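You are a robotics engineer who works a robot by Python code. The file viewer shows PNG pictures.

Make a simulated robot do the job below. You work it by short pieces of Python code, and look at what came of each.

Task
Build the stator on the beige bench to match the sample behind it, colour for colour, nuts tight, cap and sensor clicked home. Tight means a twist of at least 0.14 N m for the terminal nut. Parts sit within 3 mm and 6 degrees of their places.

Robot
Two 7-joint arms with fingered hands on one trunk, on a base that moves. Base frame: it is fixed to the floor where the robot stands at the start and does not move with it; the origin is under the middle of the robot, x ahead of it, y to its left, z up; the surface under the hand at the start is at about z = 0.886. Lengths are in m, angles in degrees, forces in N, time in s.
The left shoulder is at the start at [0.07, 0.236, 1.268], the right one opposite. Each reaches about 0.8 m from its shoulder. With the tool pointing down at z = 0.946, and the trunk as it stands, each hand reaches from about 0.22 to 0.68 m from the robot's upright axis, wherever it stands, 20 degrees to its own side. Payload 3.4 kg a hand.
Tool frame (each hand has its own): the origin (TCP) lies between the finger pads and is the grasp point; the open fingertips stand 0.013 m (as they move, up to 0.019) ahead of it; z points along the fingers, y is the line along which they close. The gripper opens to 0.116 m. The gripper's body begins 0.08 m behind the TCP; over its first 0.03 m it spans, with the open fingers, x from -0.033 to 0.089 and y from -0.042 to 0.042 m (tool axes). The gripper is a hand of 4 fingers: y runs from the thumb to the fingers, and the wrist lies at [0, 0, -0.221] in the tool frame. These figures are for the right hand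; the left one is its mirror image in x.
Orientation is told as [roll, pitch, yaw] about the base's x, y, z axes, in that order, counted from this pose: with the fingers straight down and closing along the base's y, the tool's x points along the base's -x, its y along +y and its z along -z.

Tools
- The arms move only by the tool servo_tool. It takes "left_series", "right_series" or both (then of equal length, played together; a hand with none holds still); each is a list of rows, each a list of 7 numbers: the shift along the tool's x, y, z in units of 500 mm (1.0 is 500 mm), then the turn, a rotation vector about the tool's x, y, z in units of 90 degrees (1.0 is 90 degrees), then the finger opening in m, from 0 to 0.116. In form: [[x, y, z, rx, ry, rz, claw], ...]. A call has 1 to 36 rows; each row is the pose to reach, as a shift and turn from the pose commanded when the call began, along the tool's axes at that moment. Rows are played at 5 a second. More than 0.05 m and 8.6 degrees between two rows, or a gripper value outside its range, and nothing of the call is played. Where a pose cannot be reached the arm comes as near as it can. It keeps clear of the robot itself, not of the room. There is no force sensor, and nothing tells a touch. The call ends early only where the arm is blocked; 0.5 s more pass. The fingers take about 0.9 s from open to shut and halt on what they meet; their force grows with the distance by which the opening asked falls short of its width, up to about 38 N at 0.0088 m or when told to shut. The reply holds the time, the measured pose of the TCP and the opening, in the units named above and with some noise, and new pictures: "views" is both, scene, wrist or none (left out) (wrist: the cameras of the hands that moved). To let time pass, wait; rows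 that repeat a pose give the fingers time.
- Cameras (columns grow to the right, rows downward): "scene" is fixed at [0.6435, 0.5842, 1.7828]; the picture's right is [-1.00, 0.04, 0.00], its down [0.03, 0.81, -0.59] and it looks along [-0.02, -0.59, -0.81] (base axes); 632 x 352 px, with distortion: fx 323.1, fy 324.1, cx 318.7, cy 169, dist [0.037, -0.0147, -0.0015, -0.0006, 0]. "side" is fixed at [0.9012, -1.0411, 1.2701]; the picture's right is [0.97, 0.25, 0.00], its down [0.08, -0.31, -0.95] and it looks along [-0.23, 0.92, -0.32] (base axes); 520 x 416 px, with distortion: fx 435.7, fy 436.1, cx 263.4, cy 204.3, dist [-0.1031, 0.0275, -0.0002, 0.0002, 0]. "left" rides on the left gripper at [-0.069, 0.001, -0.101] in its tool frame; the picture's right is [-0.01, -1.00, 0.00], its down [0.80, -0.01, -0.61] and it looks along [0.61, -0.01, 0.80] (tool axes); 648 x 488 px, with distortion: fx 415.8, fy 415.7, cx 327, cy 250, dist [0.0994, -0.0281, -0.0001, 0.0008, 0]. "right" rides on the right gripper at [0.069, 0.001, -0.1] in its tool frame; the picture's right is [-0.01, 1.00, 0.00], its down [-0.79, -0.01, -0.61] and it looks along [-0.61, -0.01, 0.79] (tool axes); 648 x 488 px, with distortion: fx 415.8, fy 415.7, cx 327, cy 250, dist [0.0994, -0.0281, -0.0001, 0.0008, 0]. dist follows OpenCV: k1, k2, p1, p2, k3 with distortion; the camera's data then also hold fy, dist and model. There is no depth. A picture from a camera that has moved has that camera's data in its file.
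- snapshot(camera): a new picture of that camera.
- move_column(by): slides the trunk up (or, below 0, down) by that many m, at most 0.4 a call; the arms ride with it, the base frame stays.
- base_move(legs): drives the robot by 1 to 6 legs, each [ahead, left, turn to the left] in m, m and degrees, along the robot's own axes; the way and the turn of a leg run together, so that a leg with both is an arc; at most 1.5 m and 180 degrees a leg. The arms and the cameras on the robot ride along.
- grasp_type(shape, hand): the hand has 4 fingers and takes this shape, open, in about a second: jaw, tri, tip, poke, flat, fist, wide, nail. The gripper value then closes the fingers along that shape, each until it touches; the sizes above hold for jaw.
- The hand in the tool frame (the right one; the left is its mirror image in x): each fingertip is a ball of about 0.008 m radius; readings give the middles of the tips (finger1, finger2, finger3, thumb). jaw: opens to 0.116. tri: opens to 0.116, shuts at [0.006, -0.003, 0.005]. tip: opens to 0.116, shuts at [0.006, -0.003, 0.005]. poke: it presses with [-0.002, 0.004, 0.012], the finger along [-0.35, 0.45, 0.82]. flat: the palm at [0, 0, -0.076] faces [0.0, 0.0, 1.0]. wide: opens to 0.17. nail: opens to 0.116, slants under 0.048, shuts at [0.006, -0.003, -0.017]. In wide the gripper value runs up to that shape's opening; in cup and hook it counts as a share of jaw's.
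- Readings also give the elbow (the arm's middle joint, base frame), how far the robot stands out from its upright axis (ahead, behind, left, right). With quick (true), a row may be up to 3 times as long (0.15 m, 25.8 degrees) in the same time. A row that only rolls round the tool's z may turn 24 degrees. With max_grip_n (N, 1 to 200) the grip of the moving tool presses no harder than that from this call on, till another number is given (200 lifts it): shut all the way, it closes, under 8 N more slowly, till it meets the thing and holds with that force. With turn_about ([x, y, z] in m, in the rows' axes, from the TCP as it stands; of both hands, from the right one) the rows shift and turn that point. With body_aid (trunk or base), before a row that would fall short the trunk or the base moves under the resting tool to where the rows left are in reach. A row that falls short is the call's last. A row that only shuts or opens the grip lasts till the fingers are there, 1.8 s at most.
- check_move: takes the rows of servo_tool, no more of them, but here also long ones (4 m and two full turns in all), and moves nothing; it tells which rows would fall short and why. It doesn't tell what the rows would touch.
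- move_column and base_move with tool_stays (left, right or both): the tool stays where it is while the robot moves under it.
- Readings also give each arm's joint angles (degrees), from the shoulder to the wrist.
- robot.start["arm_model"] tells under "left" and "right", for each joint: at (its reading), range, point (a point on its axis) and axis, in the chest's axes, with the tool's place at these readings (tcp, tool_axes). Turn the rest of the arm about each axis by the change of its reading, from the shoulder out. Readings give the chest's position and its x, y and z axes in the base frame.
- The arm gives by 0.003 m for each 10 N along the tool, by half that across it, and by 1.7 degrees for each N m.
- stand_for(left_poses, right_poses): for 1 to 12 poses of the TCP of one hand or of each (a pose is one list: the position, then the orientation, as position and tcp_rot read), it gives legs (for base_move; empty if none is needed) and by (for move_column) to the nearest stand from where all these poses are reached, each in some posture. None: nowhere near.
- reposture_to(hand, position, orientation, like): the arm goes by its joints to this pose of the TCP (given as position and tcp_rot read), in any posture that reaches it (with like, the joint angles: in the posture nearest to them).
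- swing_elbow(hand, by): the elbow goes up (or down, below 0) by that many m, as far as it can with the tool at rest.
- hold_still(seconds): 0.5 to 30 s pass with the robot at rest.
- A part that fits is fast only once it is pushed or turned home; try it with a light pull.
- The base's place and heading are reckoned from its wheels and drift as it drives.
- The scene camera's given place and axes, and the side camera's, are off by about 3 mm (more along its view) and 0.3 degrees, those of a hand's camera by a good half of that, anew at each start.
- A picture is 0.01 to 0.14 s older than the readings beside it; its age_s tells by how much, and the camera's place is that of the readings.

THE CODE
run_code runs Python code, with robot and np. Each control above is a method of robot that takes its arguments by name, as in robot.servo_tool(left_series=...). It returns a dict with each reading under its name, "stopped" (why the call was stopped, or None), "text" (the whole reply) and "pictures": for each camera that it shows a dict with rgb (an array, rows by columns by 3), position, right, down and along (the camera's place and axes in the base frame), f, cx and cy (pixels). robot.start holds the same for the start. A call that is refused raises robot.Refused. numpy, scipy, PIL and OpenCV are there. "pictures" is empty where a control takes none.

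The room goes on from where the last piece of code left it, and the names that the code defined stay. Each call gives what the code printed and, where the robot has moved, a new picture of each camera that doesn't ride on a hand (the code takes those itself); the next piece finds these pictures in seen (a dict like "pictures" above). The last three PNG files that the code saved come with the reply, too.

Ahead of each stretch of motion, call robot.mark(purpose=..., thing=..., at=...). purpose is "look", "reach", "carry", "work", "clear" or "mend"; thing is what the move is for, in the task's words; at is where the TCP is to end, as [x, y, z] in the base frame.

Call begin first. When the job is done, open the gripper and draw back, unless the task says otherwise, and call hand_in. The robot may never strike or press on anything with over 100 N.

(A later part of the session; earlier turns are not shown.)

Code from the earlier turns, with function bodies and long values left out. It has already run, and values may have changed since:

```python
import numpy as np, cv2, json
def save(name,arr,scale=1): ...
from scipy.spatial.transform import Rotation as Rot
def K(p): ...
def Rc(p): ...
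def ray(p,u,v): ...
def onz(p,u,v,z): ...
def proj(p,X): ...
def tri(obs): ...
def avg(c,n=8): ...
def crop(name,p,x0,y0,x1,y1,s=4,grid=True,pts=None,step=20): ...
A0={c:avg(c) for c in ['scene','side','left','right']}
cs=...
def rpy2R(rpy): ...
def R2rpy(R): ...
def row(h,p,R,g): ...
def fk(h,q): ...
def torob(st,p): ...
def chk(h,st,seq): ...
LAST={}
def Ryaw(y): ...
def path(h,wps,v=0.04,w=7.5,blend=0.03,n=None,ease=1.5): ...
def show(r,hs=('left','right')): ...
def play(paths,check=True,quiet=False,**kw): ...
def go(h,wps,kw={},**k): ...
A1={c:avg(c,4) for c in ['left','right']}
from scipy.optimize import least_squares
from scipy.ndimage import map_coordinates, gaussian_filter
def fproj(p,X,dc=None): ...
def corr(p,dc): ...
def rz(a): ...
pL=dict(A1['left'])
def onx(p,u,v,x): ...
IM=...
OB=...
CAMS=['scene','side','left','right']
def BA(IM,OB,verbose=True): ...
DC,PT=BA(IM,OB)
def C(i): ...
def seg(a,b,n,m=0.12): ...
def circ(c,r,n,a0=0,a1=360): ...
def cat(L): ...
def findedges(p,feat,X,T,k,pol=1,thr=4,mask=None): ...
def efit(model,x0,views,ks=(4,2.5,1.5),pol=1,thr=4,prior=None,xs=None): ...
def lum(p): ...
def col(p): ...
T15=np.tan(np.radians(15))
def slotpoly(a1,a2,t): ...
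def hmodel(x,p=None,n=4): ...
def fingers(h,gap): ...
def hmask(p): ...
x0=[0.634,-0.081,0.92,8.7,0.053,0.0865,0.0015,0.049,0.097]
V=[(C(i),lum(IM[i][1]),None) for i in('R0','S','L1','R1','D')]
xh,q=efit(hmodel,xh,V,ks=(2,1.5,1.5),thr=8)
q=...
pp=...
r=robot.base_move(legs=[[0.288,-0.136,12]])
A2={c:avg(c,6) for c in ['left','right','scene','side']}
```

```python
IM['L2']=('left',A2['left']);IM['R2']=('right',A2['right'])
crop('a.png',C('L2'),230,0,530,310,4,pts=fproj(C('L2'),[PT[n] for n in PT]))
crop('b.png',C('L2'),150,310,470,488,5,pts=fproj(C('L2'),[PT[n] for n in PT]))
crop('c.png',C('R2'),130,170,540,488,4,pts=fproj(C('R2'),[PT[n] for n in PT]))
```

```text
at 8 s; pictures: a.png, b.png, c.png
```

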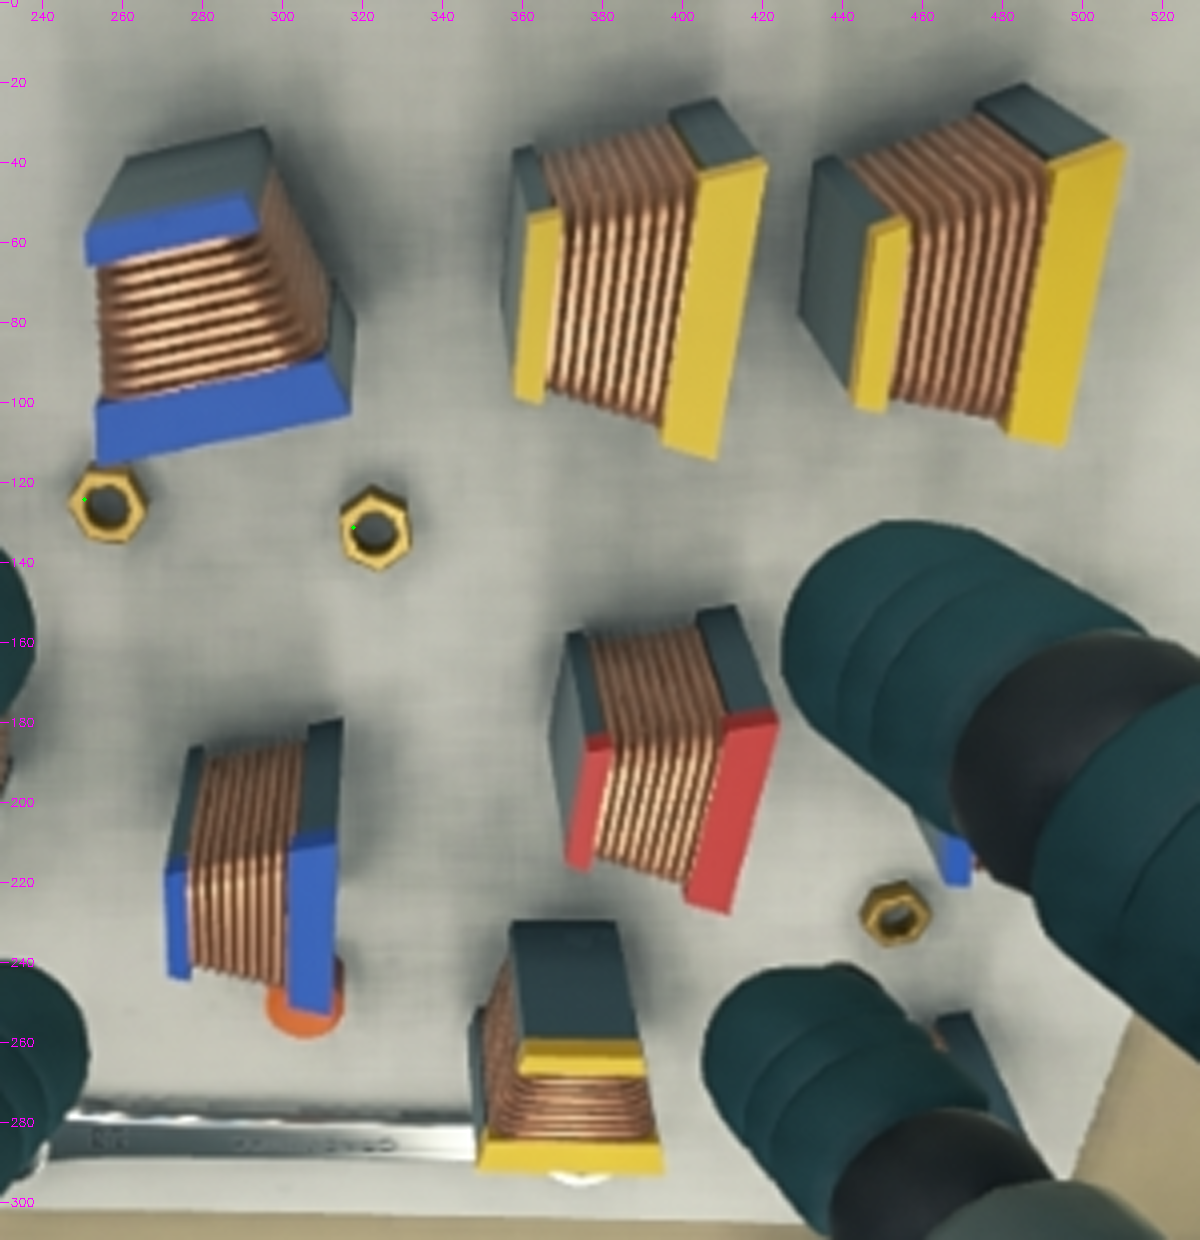

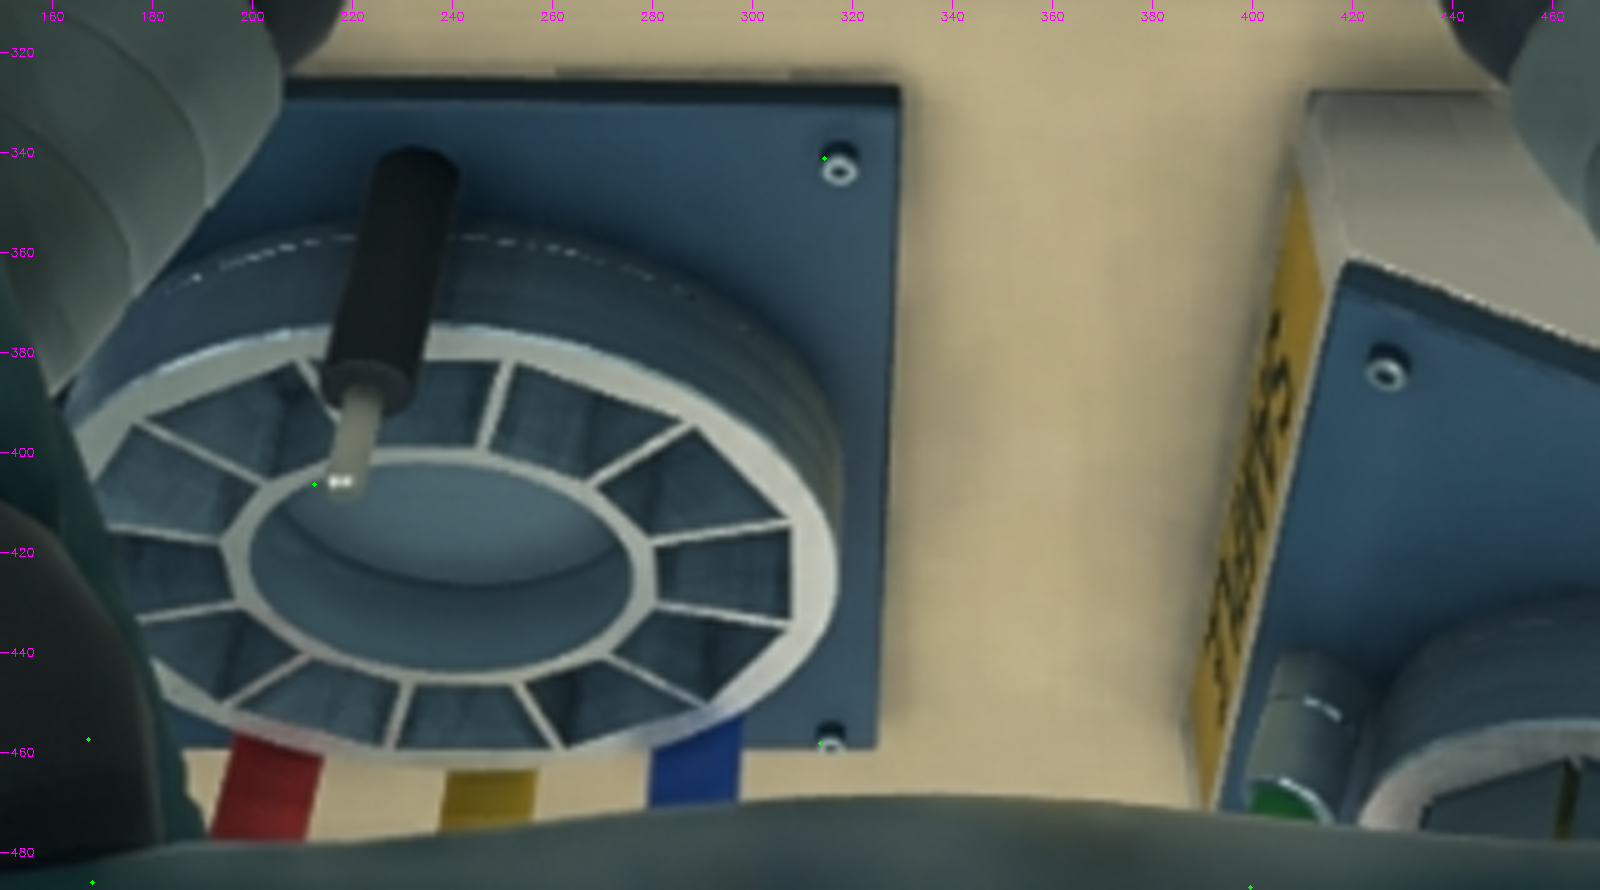

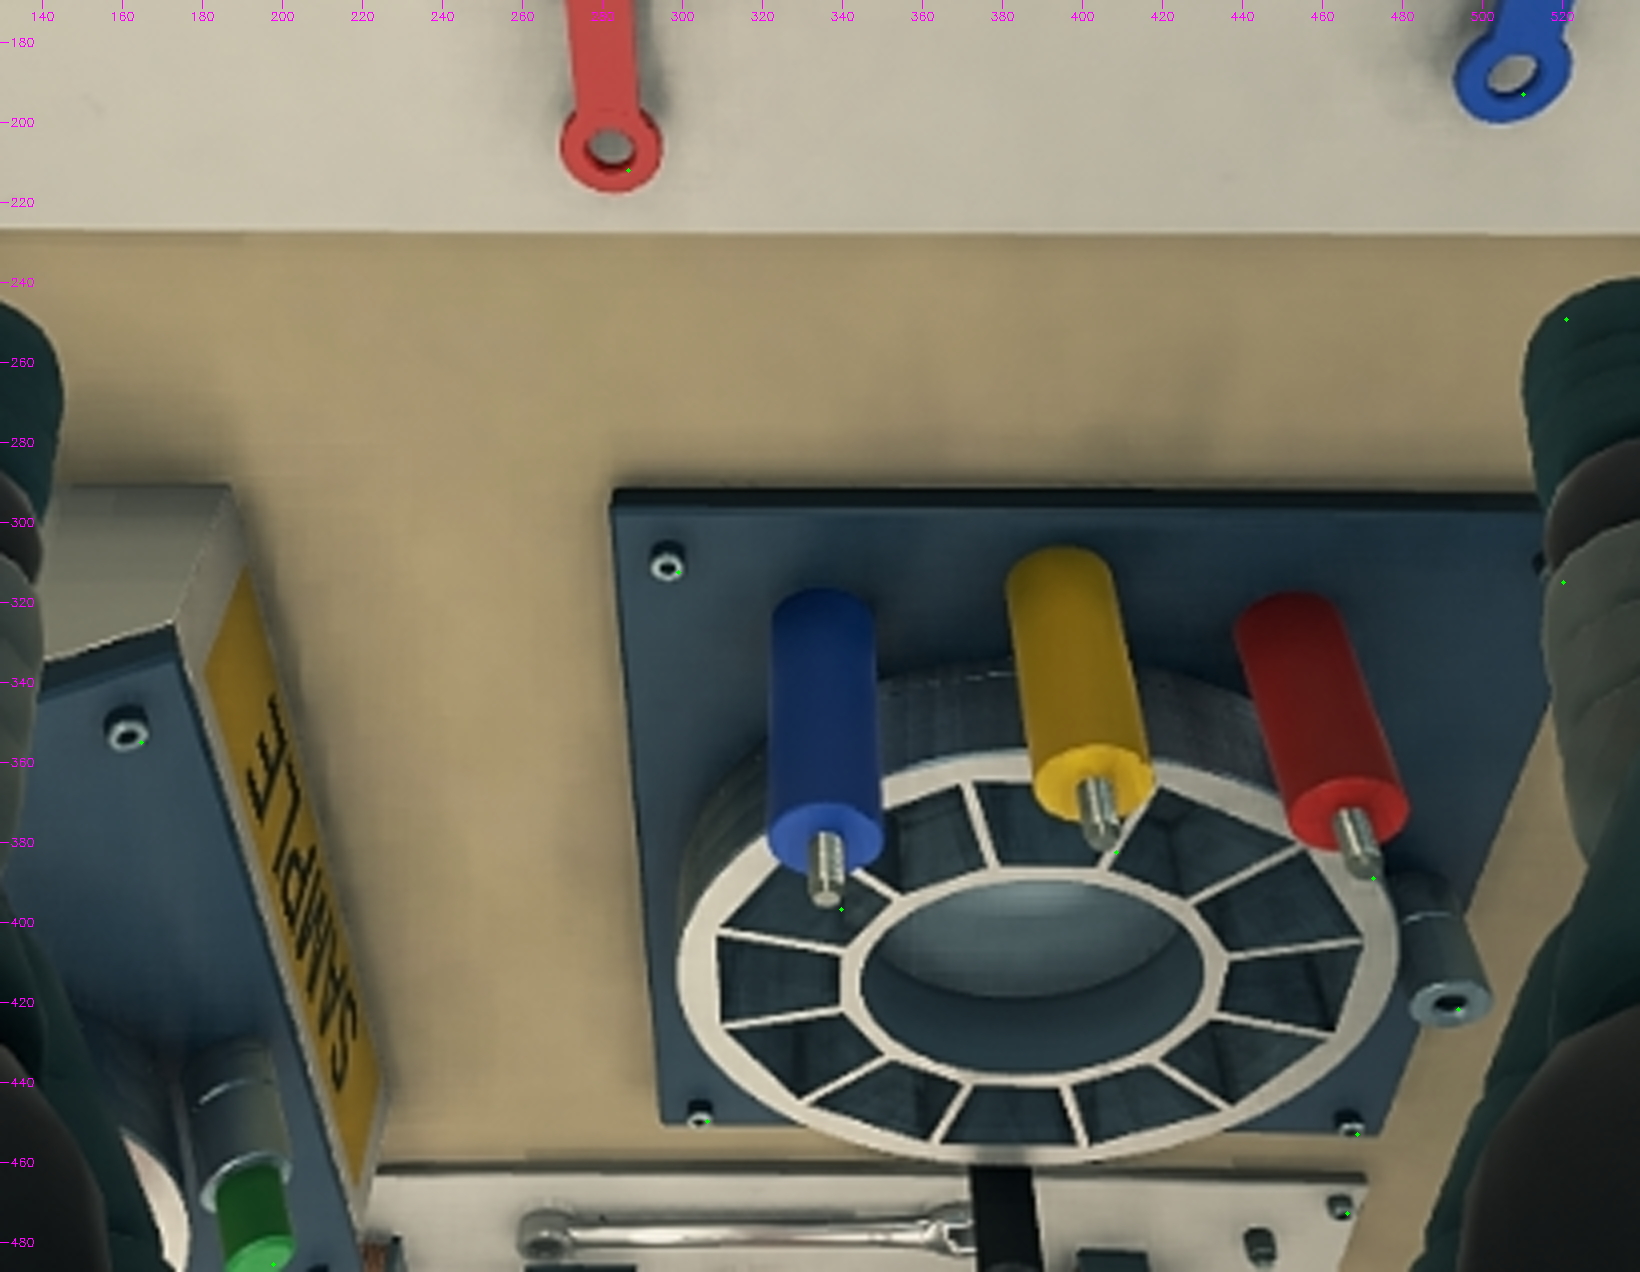

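```python
for n,o in {'n3':('L2',256.5,126.5),'n2':('L2',323.5,133),'p_fk':('L2',317.5,343.7),'p_fb':('L2',315.5,458.7),'blackpin':('L2',217.7,407.5)}.items(): OB[n].append(o)
OB['n1']=[('L2',453.5,229),('S',255.9,254.3)];OB['cap']=[('L2',305.8,250.7),('S',300.4,237),('D',292,186.2)];OB['s_nk']=[('L2',426.7,384.7),('S',251.7,198)]
for n,o in {'eyeR':(282.3,207.3),'eyeB':(507.3,188.8),'p_fb':(296.5,311.5),'s_nr':(161.3,353.5),'blustud':(336,394.3),'yelstud':(405,380.3),'redstud':(470.5,386.5),'socket':(492.3,420.3),'p_fk':(304.5,449.3),'p_nk':(467.5,452),'t_nr':(464.8,472.5),'s_sens':(194.5,483.5)}.items(): OB[n].append(('R2',*o))
OLD={'S','D','L0','R0','L1','R1'}
GT=np.zeros(3); EH={}   # EH: image -> housing edge observations
def gpose(p,g):
    R=rz(np.degrees(g[2]));q=dict(p);c=np.array([0.63,-0.08,0]);q['position']=R@(np.asarray(p['position'])-c)+c+[g[0],g[1],0]
    for k in('right','down','along'): q[k]=R@np.asarray(p[k])
    return q
DP={}
def C(i,dc=None,g=None,dp=None):
    c,p=IM[i]; dc=DC if dc is None else dc; g=GT if g is None else g; dp=DP if dp is None else dp
    if i in OLD: p=gpose(p,g)
    return corr(p,dc[c]+dp.get(i,0))
def BA2(verbose=True,pn=(0.04,0.0003)):
    global DC,GT,PT,xh,DP
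    names=list(OB); X0=np.array([PT[n] if n in PT else tri([(C(i),u,v) for i,u,v in OB[n]])[0] for n in names])
    used=sorted({i for n in names for i,_,_ in OB[n]}|set(EH)); hp=[i for i in used if IM[i][0] in('left','right')]
    sig={'scene':(0.3,0.003),'side':(0.3,0.003),'left':(0.17,0.0017),'right':(0.17,0.0017)}
    by={i:[(j,u,v) for j,n in enumerate(names) for ii,u,v in OB[n] if ii==i] for i in used}
    def un(x):
        o=36+6*len(hp)
        return {c:x[6*i:6*i+6] for i,c in enumerate(CAMS)},x[24:27],x[27:36],{i:x[36+6*k:42+6*k] for k,i in enumerate(hp)},x[o:].reshape(-1,3)
    def res(x):
        dc,g,h,dp,X=un(x);r=[];XH=hmodel(h)[0]
        for c in CAMS: r+=[dc[c][:3]/np.radians(sig[c][0]),dc[c][3:]/sig[c][1]]
        for i in hp: r+=[dp[i][:3]/np.radians(pn[0]),dp[i][3:]/pn[1]]
        for i in used:
            p=C(i,dc,g,dp)
            if by[i]:
                a=np.array(by[i]);r.append(((fproj(p,X[a[:,0].astype(int)])-a[:,1:])/0.4).ravel())
            if i in EH:
                idx,q,nn=EH[i];r.append(((fproj(p,XH[idx])-q)*nn).sum(1)/1.0)
        return np.concatenate(r)
    x0=np.concatenate([np.concatenate([DC[c] for c in CAMS]),GT,xh]+[DP.get(i,np.zeros(6)) for i in hp]+[X0.ravel()])
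    s=least_squares(res,x0,loss='soft_l1',x_scale='jac',max_nfev=12)
    DC,GT,xh,DP,X=un(s.x);PT=dict(zip(names,X))
    if verbose:
        for c in CAMS: print(c,np.degrees(DC[c][:3]).round(2),(DC[c][3:]*1000).round(1))
        print('G',GT,'H',xh.round(4))
        for i in hp: print(i,np.degrees(DP[i][:3]).round(2),(DP[i][3:]*1000).round(2))
def addH(i,k=2,mask=None,thr=8):
    X,T=hmodel(xh);idx,q,nn=findedges(C(i),lum(IM[i][1]),X,T,k,1,thr,mask);EH[i]=(idx,q[idx],nn[idx]);return len(idx)
addH('R0');addH('S',1.5)
BA2(False)
for i in('R0','L2','R2','L1','R1'): print(i,addH(i,2))
BA2()
np.set_printoptions(suppress=True,linewidth=160)
for n in PT: print(n,PT[n].round(4),max(np.abs(fproj(C(i),PT[n])[0]-(u,v)).max() for i,u,v in OB[n]).round(1))
```

```text
R0 276
L2 249
R2 264
L1 136
R1 74
scene [-0.07  0.26  0.2 ] [ 0.7  0.6 -5. ]
side [-0.09 -0.06  0.06] [ 0.  -0.9  0.7]
left [-0.11  0.04 -0.38] [-1.2  0.5 -0.4]
right [-0.04 -0.04 -0.09] [2.2 0.  1.9]
G [ 0.00918836 -0.00219193  0.00077689] H [ 6.4130e-01 -7.9700e-02  9.2020e-01  8.7014e+00  5.2400e-02  8.6200e-02
  1.7000e-03  4.6900e-02  9.7600e-02]
L0 [-0.04  0.   -0.01] [-0.08  0.02  0.09]
L1 [0.02 0.02 0.02] [ 0.23 -0.08 -0.22]
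L2 [-0.08  0.21  0.01] [4.   0.68 0.08]
R0 [-0.01 -0.01 -0.02] [-0.09  0.01  0.07]
R1 [ 0.02 -0.    0.  ] [-0.01 -0.21  0.02]
R2 [ 0.01 -0.18  0.01] [-5.27 -1.23 -0.21]
redstud [ 0.6001 -0.1975  0.9595] 0.2
yelstud [ 0.6598 -0.2029  0.9648] 0.4
blustud [ 0.715  -0.1792  0.9688] 1.1
p_nr [ 0.5465 -0.2304  0.8948] 0.3
p_fk [0.718  0.0546 0.8948] 0.8
p_fb [ 0.7566 -0.1979  0.8951] 0.4
p_nk [0.508  0.0224 0.8944] 0.6
socket [ 0.5302 -0.0965  0.9231] 0.5
blackpin [0.6238 0.0331 0.969 ] 0.2
sensor [0.4769 0.3206 0.9255] 0.6
t_nl [0.4487 0.3475 0.8896] 0.5
t_nr [0.4886 0.0834 0.8892] 0.4
r_nl [ 0.5425 -0.332   0.889 ] 0.4
r_fl [ 1.0033 -0.2619  0.8908] 0.2
r_nr [ 0.5851 -0.6113  0.8905] 0.2
r_fr [ 1.0463 -0.5408  0.8913] 0.3
n3 [0.6317 0.2929 0.892 ] 0.3
n2 [0.683  0.2967 0.8914] 0.4
eyeY [ 0.9396 -0.2933  0.9011] 0.7
eyeR [ 0.78   -0.3162  0.8998] 0.4
eyeB [ 0.6134 -0.3579  0.8994] 0.4
lugY [ 0.9757 -0.5259  0.8991] 0.0
lugR [ 0.7557 -0.5431  0.8999] 0.3
lugB [ 0.7043 -0.5677  0.9   ] 0.4
estop [0.1451 0.1194 0.2494] 0.6
s_nr [ 0.8685 -0.1813  0.9454] 0.5
s_sens [ 0.832  -0.0506  0.9901] 0.2
n1 [0.82   0.2204 0.8777] 1.1
cap [0.6851 0.1888 0.9021] 1.1
s_nk [0.8309 0.0693 0.9426] 0.3
at 8 s; pictures: none, as the robot has not moved
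```

```python
def rob(r): return r/np.sqrt(np.sqrt(1+r*r/2))
def BA2(verbose=True,pn=(0.04,0.0003)):
    global DC,GT,PT,xh,DP
    names=list(OB); X0=np.array([PT[n] if n in PT else tri([(C(i),u,v) for i,u,v in OB[n]])[0] for n in names])
    used=sorted({i for n in names for i,_,_ in OB[n]}|set(EH)); hp=[i for i in used if IM[i][0] in('left','right')]
    sig={'scene':(0.3,0.003),'side':(0.3,0.003),'left':(0.17,0.0017),'right':(0.17,0.0017)}
    by={i:np.array([(j,u,v) for j,n in enumerate(names) for ii,u,v in OB[n] if ii==i]) for i in used}
    def un(x):
        o=36+6*len(hp)
        return {c:x[6*i:6*i+6] for i,c in enumerate(CAMS)},x[24:27],x[27:36],{i:x[36+6*k:42+6*k] for k,i in enumerate(hp)},x[o:].reshape(-1,3)
    hc={}
    def res(x):
        dc,g,h,dp,X=un(x);r=[];key=h.tobytes()
        if key not in hc: hc[key]=hmodel(h)[0]
        XH=hc[key]
        for c in CAMS: r+=[dc[c][:3]/np.radians(sig[c][0]),dc[c][3:]/sig[c][1]]
        for i in hp: r+=[dp[i][:3]/np.radians(pn[0]),dp[i][3:]/pn[1]]
        for i in used:
            p=C(i,dc,g,dp);a=by[i]
            if len(a): r.append(rob(((fproj(p,X[a[:,0].astype(int)])-a[:,1:])/0.4).ravel()))
            if i in EH:
                idx,q,nn=EH[i];r.append(rob(((fproj(p,XH[idx])-q)*nn).sum(1)/0.4)*0.4)
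        return np.concatenate(r)
    x=np.concatenate([np.concatenate([DC[c] for c in CAMS]),GT,xh]+[DP.get(i,np.zeros(6)) for i in hp]+[X0.ravel()])
    for it in range(8):
        r0=res(x);J=np.stack([(res(x+np.eye(1,len(x),k)[0]*1e-6)-r0)/1e-6 for k in range(len(x))],1)
        dx=np.linalg.lstsq(J,-r0,rcond=None)[0];a=1
        while a>0.01 and (res(x+a*dx)**2).sum()>(r0**2).sum(): a/=2
        x=x+a*dx
        if np.abs(a*dx).max()<2e-5: break
    DC,GT,xh,DP,X=un(x);PT=dict(zip(names,X))
    sd=np.sqrt(np.diag(np.linalg.inv(J.T@J)))
    if verbose:
        print('cost',(res(x)**2).sum().round(1),len(r0),it)
        for k,c in enumerate(CAMS): print(c,np.degrees(DC[c][:3]).round(2),(DC[c][3:]*1000).round(1),'sd',(sd[6*k+3:6*k+6]*1000).round(1))
        print('G',GT.round(4),'H',xh.round(4),'sd',(sd[27:30]*1000).round(2))
        for i in hp: print(i,np.degrees(DP[i][:3]).round(2),(DP[i][3:]*1000).round(2))
BA2(False)
for i in('R0','L2','R2','L1','R1'): addH(i,1.5)
BA2()
for n in PT: print(n,PT[n].round(4),max(np.abs(fproj(C(i),PT[n])[0]-(u,v)).max() for i,u,v in OB[n]).round(1))
```

```text
cost 133.6 1548 2
scene [-0.07  0.26  0.19] [ 1.   0.  -3.6] sd [1.8 1.9 1.4]
side [-0.02 -0.05  0.09] [-0.3  0.1  1.1] sd [1.5 1.7 1.6]
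left [-0.12  0.06 -0.31] [-1.   1.2 -0.7] sd [0.6 0.9 0.9]
right [-0.06 -0.08 -0.09] [ 1.8 -0.3  2.2] sd [0.6 0.8 0.9]
G [ 0.0037 -0.0014  0.0007] H [ 0.6355 -0.0796  0.9208  8.6827  0.0523  0.086   0.0017  0.0468  0.0974] sd [0.52 0.53 1.16]
L0 [-0.01  0.01 -0.01] [-0.04 -0.09  0.02]
L1 [0.03 0.   0.01] [ 0.1  -0.03  0.03]
L2 [-0.03 -0.   -0.01] [-0.1   0.15 -0.07]
R0 [-0.01 -0.   -0.02] [-0.01  0.02  0.01]
R1 [ 0.01  0.03 -0.01] [ 0.17 -0.1   0.01]
R2 [-0.   -0.03  0.02] [-0.1   0.07  0.06]
redstud [ 0.5944 -0.1971  0.9599] 0.2
yelstud [ 0.6541 -0.2024  0.9651] 0.4
blustud [ 0.7093 -0.1788  0.9691] 1.1
p_nr [ 0.5409 -0.2299  0.8952] 0.3
p_fk [0.7122 0.0545 0.8953] 0.8
p_fb [ 0.7506 -0.1977  0.8956] 0.4
p_nk [0.5023 0.0224 0.8951] 0.5
socket [ 0.5245 -0.0966  0.9238] 0.4
blackpin [0.6184 0.0332 0.9696] 0.3
sensor [0.4715 0.3208 0.9263] 0.6
t_nl [0.4433 0.3478 0.8905] 0.4
t_nr [0.4829 0.0835 0.8899] 0.5
r_nl [ 0.5369 -0.3313  0.8895] 0.4
r_fl [ 0.9973 -0.2616  0.891 ] 0.2
r_nr [ 0.5795 -0.6107  0.8907] 0.2
r_fr [ 1.04   -0.5404  0.8912] 0.2
n3 [0.6266 0.2928 0.8925] 0.4
n2 [0.6776 0.2967 0.8924] 0.3
eyeY [ 0.9337 -0.2929  0.9012] 0.7
eyeR [ 0.7744 -0.3157  0.8999] 0.3
eyeB [ 0.6077 -0.3574  0.8995] 0.4
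lugY [ 0.9696 -0.5255  0.8991] 0.0
lugR [ 0.7499 -0.5426  0.9   ] 0.3
lugB [ 0.6986 -0.5672  0.9001] 0.4
estop [0.1404 0.1196 0.2512] 0.4
s_nr [ 0.8627 -0.181   0.9456] 0.5
s_sens [ 0.8261 -0.0504  0.9903] 0.1
n1 [0.8085 0.2277 0.8911] 0.2
cap [0.6798 0.1887 0.903 ] 1.1
s_nk [0.8235 0.0723 0.9456] 0.1
at 8 s; pictures: none, as the robot has not moved
```

```python
ZT=0.887  # tray top (guess)
SH=np.array([0.031,0.0075,0.0045,0.0150,0.005,0.048])  # length, outer thick, inner thick, mid half width, cap height, height
def capfeat(p,c):
    im=gaussian_filter(p['rgb'].astype(float),(0.4,0.4,0));R,G,B=im[...,0],im[...,1],im[...,2];m=im.max(2)+25
    if c=='B': f=np.clip((B-np.maximum(R,G))/m,0.06,0.33)/0.27
    if c=='Y': f=np.clip((np.minimum(G,R)-B)/m,0.26,0.52)/0.26
    if c=='R': f=np.clip((R-G-1.0*np.clip(G-B,0,None))/m,0.15,0.5)/0.35
    return f*100
def darkfeat(p):
    im=gaussian_filter(p['rgb'].astype(float),(0.4,0.4,0));return -np.clip(im[...,0],40,150)
def prisms(sh):
    L,to,ti,wm,hc,H=sh
    def q(r0,r1,d=0): return np.array([[r0,-(wm+r0*T15-d)],[r1,-(wm+r1*T15-d)],[r1,wm+r1*T15-d],[r0,wm+r0*T15-d]])
    return [q(L/2-to,L/2),q(-L/2,-L/2+ti),q(-L/2+ti,L/2-to,0.0008)]
def hitprism(o,X,Q,z0,z1,eps=0.0002):
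    d=o-X;t0=np.zeros(len(X));t1=np.ones(len(X));pl=[(np.array([0,0,1.]),z1),(np.array([0,0,-1.]),-z0)]
    for i in range(len(Q)):
        e=Q[(i+1)%len(Q)]-Q[i];n=np.array([e[1],-e[0],0]);n/=np.linalg.norm(n);pl.append((n,n[:2]@Q[i]))
    for n,b in pl:
        a=d@n;c=b-eps-X@n
        with np.errstate(all='ignore'): t=c/a
        t1=np.where(a>1e-12,np.minimum(t1,t),t1);t0=np.where(a<-1e-12,np.maximum(t0,t),t0);t1=np.where((np.abs(a)<=1e-12)&(c<0),-1,t1)
    return t1>t0
def coiledges(sh,oc):
    """local frame: origin top centre, x outward. oc camera in local frame. returns specs"""
    L,to,ti,wm,hc,H=sh;Qs=prisms(sh);cap=[];dark=[]
    for k in(0,1):
        Q=Qs[k];vis=[]
        for i in range(4):
            e=Q[(i+1)%4]-Q[i];vis.append(np.array([e[1],-e[0]])@(oc[:2]-Q[i])>0)
        for i in range(4):
            j=(i+1)%4;wind=(k==0 and i==3) or (k==1 and i==1);n=8 if i%2 else 2
            if vis[i] and not wind: cap.append((k,i,1,j,1,n));dark.append((k,i,2,j,2,n))
            elif not vis[i]: cap.append((k,i,0,j,0,n))
            if vis[i] and not vis[j]: dark.append((k,j,2,j,1,8))
            if vis[j] and not vis[i]: dark.append((k,j,1,j,2,8))
    return cap,dark
def specpts(sh,specs):
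    Qs=prisms(sh);zs=[0,-sh[4],-sh[5]]
    return cat([seg([*Qs[k][i],zs[a]],[*Qs[k][j],zs[b]],n,0.15 if n>2 else 0.3) for k,i,a,j,b,n in specs])
def coilR(x): return Rot.from_rotvec([x[4],x[5],0]).as_matrix()@rz(x[3])
def hitcoil(o,X,x,sh):
    R=coilR(x);ol=(o-x[:3])@R;Xl=(X-x[:3])@R;Qs=prisms(sh)
    return hitprism(ol,Xl,Qs[0],-sh[5],0)|hitprism(ol,Xl,Qs[1],-sh[5],0)|hitprism(ol,Xl,Qs[2],-sh[5],-0.002)
def fmask(h,gap,grow=0.001):
    m=np.zeros((488,648),np.uint8);p=TOOLCAM[h]
    for ch in fingers(h,gap):
        for (a,ra),(b,rb) in zip(ch[:-1],ch[1:]):
            for t in np.linspace(0,1,8):
                c=a+(b-a)*t;r=ra+(rb-ra)*t+grow;d=c-p['position'];D=np.linalg.norm(d);d/=D
                u=np.cross(d,[0,0,1]);u/=np.linalg.norm(u);v=np.cross(d,u);an=np.linspace(0,2*np.pi,20)
                X=c+r*1.03*(np.outer(np.cos(an),u)+np.outer(np.sin(an),v));Y=(X-p['position'])@Rc(p).T
                if Y[:,2].min()>0.01 and np.abs(Y[:,:2]/Y[:,2:]).max()<1.6: cv2.fillConvexPoly(m,fproj(p,X).round().astype(np.int32),1)
    m[465:]=1
    return m>0
pR=dict(A1['right']); pR['position']=np.array([0.069,0.001,-0.1]);pR['right']=np.array([-0.01,1,0]);pR['down']=np.array([-0.7955,-0.01,-0.608]);pR['along']=np.array([-0.608,-0.01,0.794])
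TOOLCAM={'left':corr(pL,DC['left']),'right':pR}
def coilobs(p,c,x,sh,k,mask=None,others=(),usedark=True,zmin=None):
    R=coilR(x);o=np.asarray(p['position']);cap,dark=coiledges(sh,(o-x[:3])@R);out=[]
    for sp,f,thr in((cap,capfeat(p,c),18),(dark,darkfeat(p),9))[:2 if usedark else 1]:
        if not sp: continue
        X,T=specpts(sh,sp);X=X@R.T+x[:3];T=T@R.T
        idx,q,nn=findedges(p,f,X,T,k,1,thr,mask)
        occ=hitcoil(o,X,x,sh)
        for y in others: occ|=hitcoil(o,X,y,sh)
        if zmin is not None: occ|=X[:,2]<zmin
        idx=idx[~occ[idx]]; out.append((p,sp,idx,q[idx],nn[idx]))
    return out
def coilres(x,sh,obs):
    R=coilR(x);return np.concatenate([((fproj(p,specpts(sh,sp)[0][i]@R.T+x[:3])-q)*nn).sum(1) if len(i) else np.zeros(0) for p,sp,i,q,nn in obs])
def coilpts(p,x,sh=None):
    sh=SH if sh is None else sh;R=coilR(x);cap,dark=coiledges(sh,(np.asarray(p['position'])-x[:3])@R);X=specpts(sh,cap+dark)[0]@R.T+x[:3]
    return fproj(p,X[~hitcoil(np.asarray(p['position']),X,x,sh)])
# initial poses from clicked top corners in L2
p2=C('L2');cl={'B4':[(98,466),(351,413),(88,262),(258,232)],'Y4':[(767,165),(716,460),(531,212),(514,398)],'Y3':[(1126,148),(1064,447),(871,235),(853,408)],'R4':[(779,724),(730,914),(587,752),(566,864)],'B2':[(336,843),(332,1014),(165,873),(168,976)],'Y1':[(476,1172),(664,1172),(521,1058),(644,1058)]}
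CO={}
for n,c in cl.items():
    Q=np.array([onz(p2,230+X/4-.5,Y/4-.5,0.936) for X,Y in c]);a,b=Q[:2].mean(0),Q[2:].mean(0);e=Q[0]-Q[1];nn=np.array([e[1],-e[0]]);nn*=np.sign(nn@(a-b)[:2])
    CO[n]=np.array([*((a+b)/2),np.degrees(np.arctan2(nn[1],nn[0])),0,0]);print(n,CO[n].round(4),np.linalg.norm(e).round(4),np.linalg.norm(Q[2]-Q[3]).round(4),np.linalg.norm(a-b).round(4))
names=list(CO);m2=fmask('left',0.0505);zt=0.936
for k in(4,2.5,1.5,1.5):
    ob={n:coilobs(p2,n[0],CO[n],SH,k,m2)+coilobs(C('S'),n[0],CO[n],SH,min(k,1.5),None,usedark=False)+(coilobs(C('L1'),n[0],CO[n],SH,k,m2) if n=='B4' else []) for n in names}
    def un(y): return {n:np.array([y[7+3*i],y[8+3*i],y[6],y[9+3*i],0,0]) for i,n in enumerate(names)}
    s=least_squares(lambda y:np.concatenate([coilres(un(y)[n],y[:6],ob[n]) for n in names]),np.concatenate([SH,[zt]]+[CO[n][[0,1,3]] for n in names]),loss='cauchy',f_scale=0.5,x_scale='jac')
    SH=s.x[:6];zt=s.x[6];CO=un(s.x);print(SH.round(4),zt.round(4),len(s.fun),np.median(np.abs(s.fun)))
for n in CO: print(n,CO[n].round(4))
crop('a.png',p2,230,0,530,310,4,pts=np.concatenate([coilpts(p2,CO[n]) for n in names]))
im=p2['rgb'].copy();im[m2]=im[m2]//2+60;save('b.png',im,2)
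```

```text
B4 [  0.6434   0.3383   0.936  -68.1438   0.       0.    ] 0.0417 0.0259 0.0286
Y4 [0.7076 0.3543 0.936  7.5951 0.     0.    ] 0.0418 0.0262 0.0332
Y3 [ 0.7587  0.3625  0.936  13.4861  0.      0.    ] 0.0417 0.0247 0.0338
R4 [0.7372 0.2701 0.936  5.2505 0.     0.    ] 0.0412 0.0241 0.0332
B2 [0.6644 0.2312 0.936  7.7094 0.     0.    ] 0.041 0.0246 0.0328
Y1 [  0.7389   0.1947   0.936  -79.6455   0.       0.    ] 0.0411 0.0255 0.0324
[0.0327 0.0085 0.0042 0.0163 0.0046 0.0496] 0.9376 564 0.2302624451378977
[0.0329 0.0085 0.0042 0.0163 0.0052 0.0496] 0.9372 619 0.22584433618456706
[0.0329 0.0085 0.0042 0.0163 0.0052 0.0496] 0.9371 619 0.22309809475574283
[0.0329 0.0085 0.0042 0.0163 0.0052 0.0496] 0.9371 615 0.22013876898937976
B4 [  0.6425   0.3405   0.9371 -68.3598   0.       0.    ]
Y4 [0.7073 0.3544 0.9371 7.2035 0.     0.    ]
Y3 [ 0.7586  0.3627  0.9371 13.8621  0.      0.    ]
R4 [0.7368 0.2709 0.9371 4.8267 0.     0.    ]
B2 [0.6643 0.232  0.9371 6.7974 0.     0.    ]
Y1 [  0.739    0.1957   0.9371 -81.6876   0.       0.    ]
at 8 s; pictures: a.png, b.png
```

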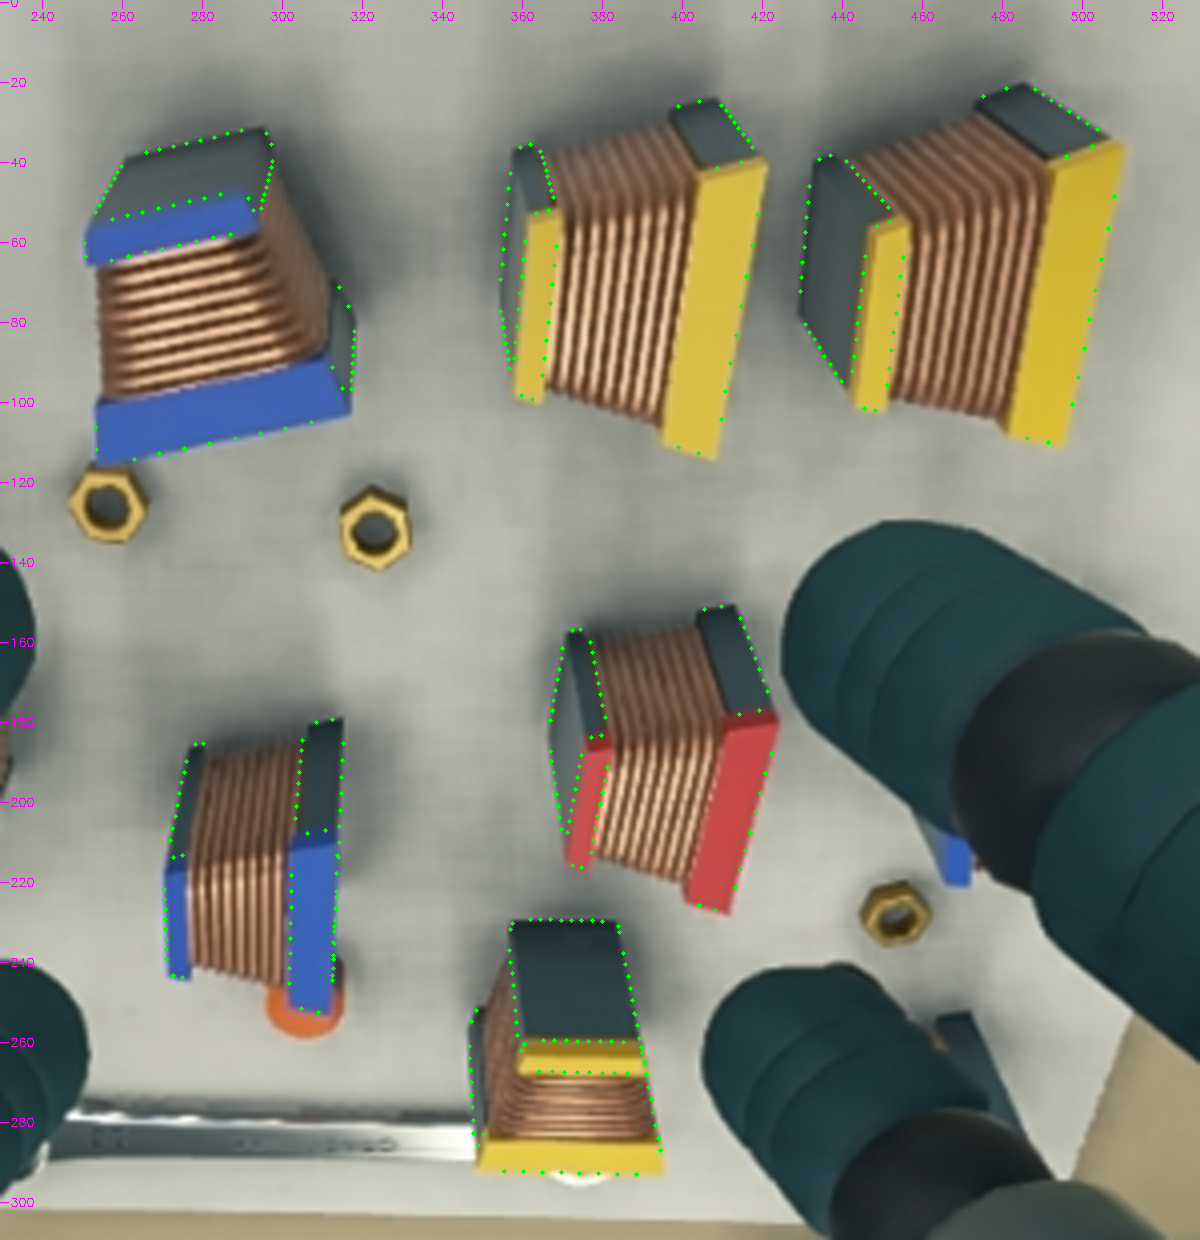

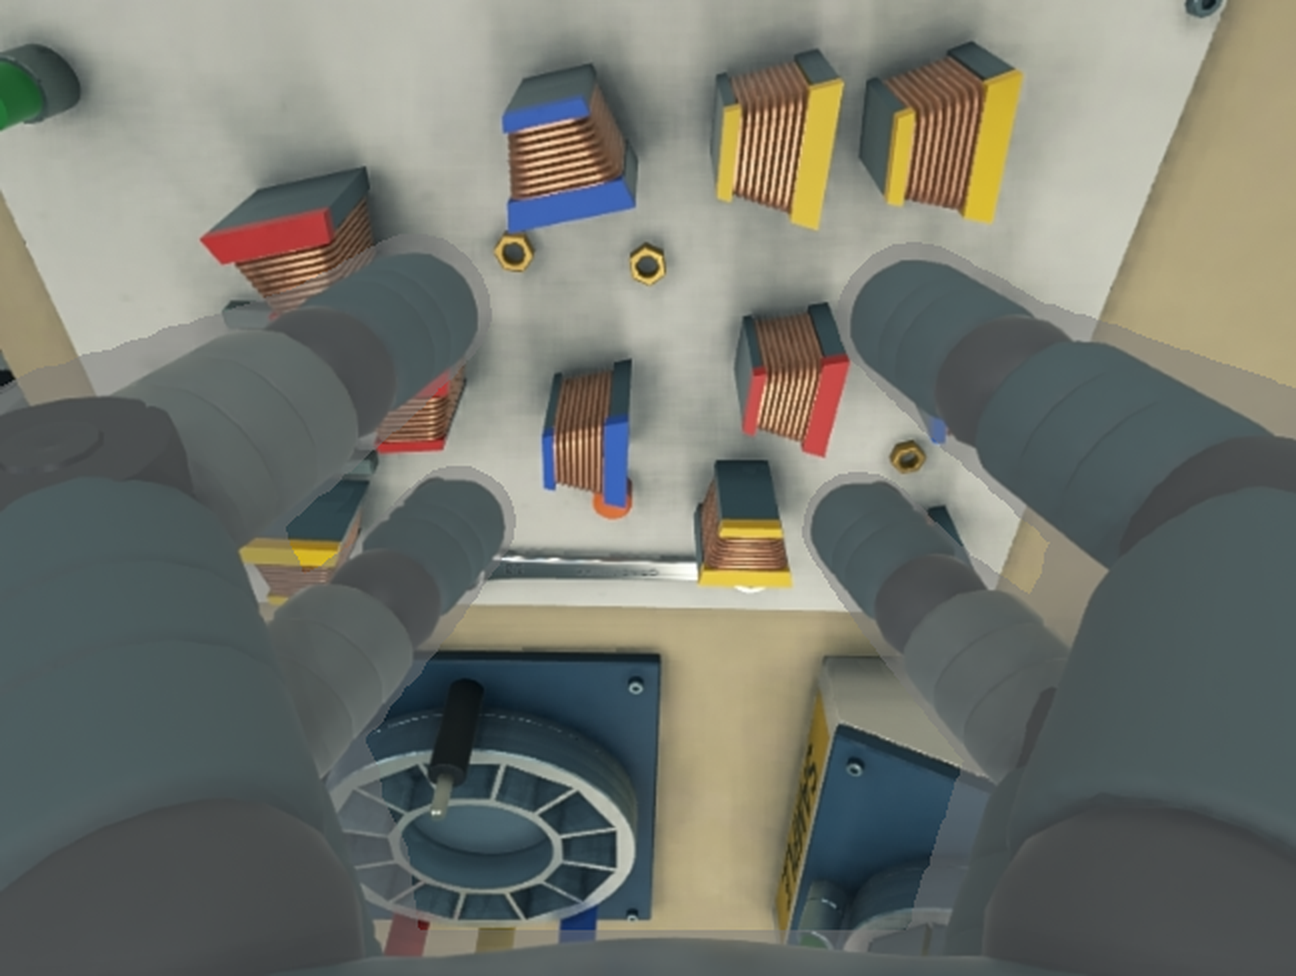

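```python
def fitcoil(c,x0,views,ks=(4,2.5,1.5,1.5),free=(0,1,3),others=(),zmin=None,prior=None,sh=None):
    sh=SH if sh is None else sh
    x=np.array(x0,float);free=list(free)
    for k in ks:
        ob=[]
        for p,m,dk in views: ob+=coilobs(p,c,x,sh,k if p['f']>400 else min(k,2),m,others,dk,zmin)
        def mk(y): z=x.copy();z[free]=y;return z
        def res(y):
            r=coilres(mk(y),sh,ob)
            r=rob(r/0.4)
            return r if prior is None else np.concatenate([r,(y-np.array(x0)[free])/np.array(prior)[free]])
        s=least_squares(res,x[free],x_scale=np.array([.001,.001,.001,1,.02,.02])[free]);x=mk(s.x)
    r=coilres(x,sh,ob)
    return x,(len(r),int((np.abs(r)<0.7).sum()),round(float(np.median(np.abs(r))),2))
g0={'B1':5,'R1':100,'R2':200,'Y2':97,'R3':115,'B3':15}
VW=[(C('S'),None,False),(C('L2'),m2,False),(C('L1'),m2,False)]
for n,th in g0.items():
    X,Y=cs[n];c=onz(C('S'),228+X/8-.5,200+Y/8-.5,zt);best=None
    for dth in(-8,0,8):
        for dy in(-0.002,0.002):
            x,q=fitcoil(n[0],[c[0],c[1]+dy,zt,th+dth,0,0],VW,ks=(4,2,1.5))
            if best is None or q[1]>best[1][1]: best=(x,q)
    CO[n]=best[0];print(n,CO[n].round(4),best[1])
crop('a.png',C('S'),228,200,400,335,8,step=10,pts=np.concatenate([coilpts(C('S'),CO[n]) for n in CO]))
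crop('b.png',p2,60,40,300,330,4,pts=np.concatenate([coilpts(p2,CO[n]) for n in CO]))
```

```text
B1 [0.8223 0.1813 0.9371 7.0238 0.     0.    ] (28, 28, 0.15)
R1 [  0.5941   0.2422   0.9371 102.8607   0.       0.    ] (45, 43, 0.23)
R2 [  0.5404   0.2216   0.9371 202.0015   0.       0.    ] (35, 32, 0.1)
Y2 [ 0.5491  0.1504  0.9371 96.0891  0.      0.    ] (47, 32, 0.38)
R3 [  0.5594   0.2894   0.9371 112.9813   0.       0.    ] (52, 45, 0.25)
B3 [ 0.8039  0.282   0.9371 19.7943  0.      0.    ] (29, 29, 0.08)
at 8 s; pictures: a.png, b.png
```

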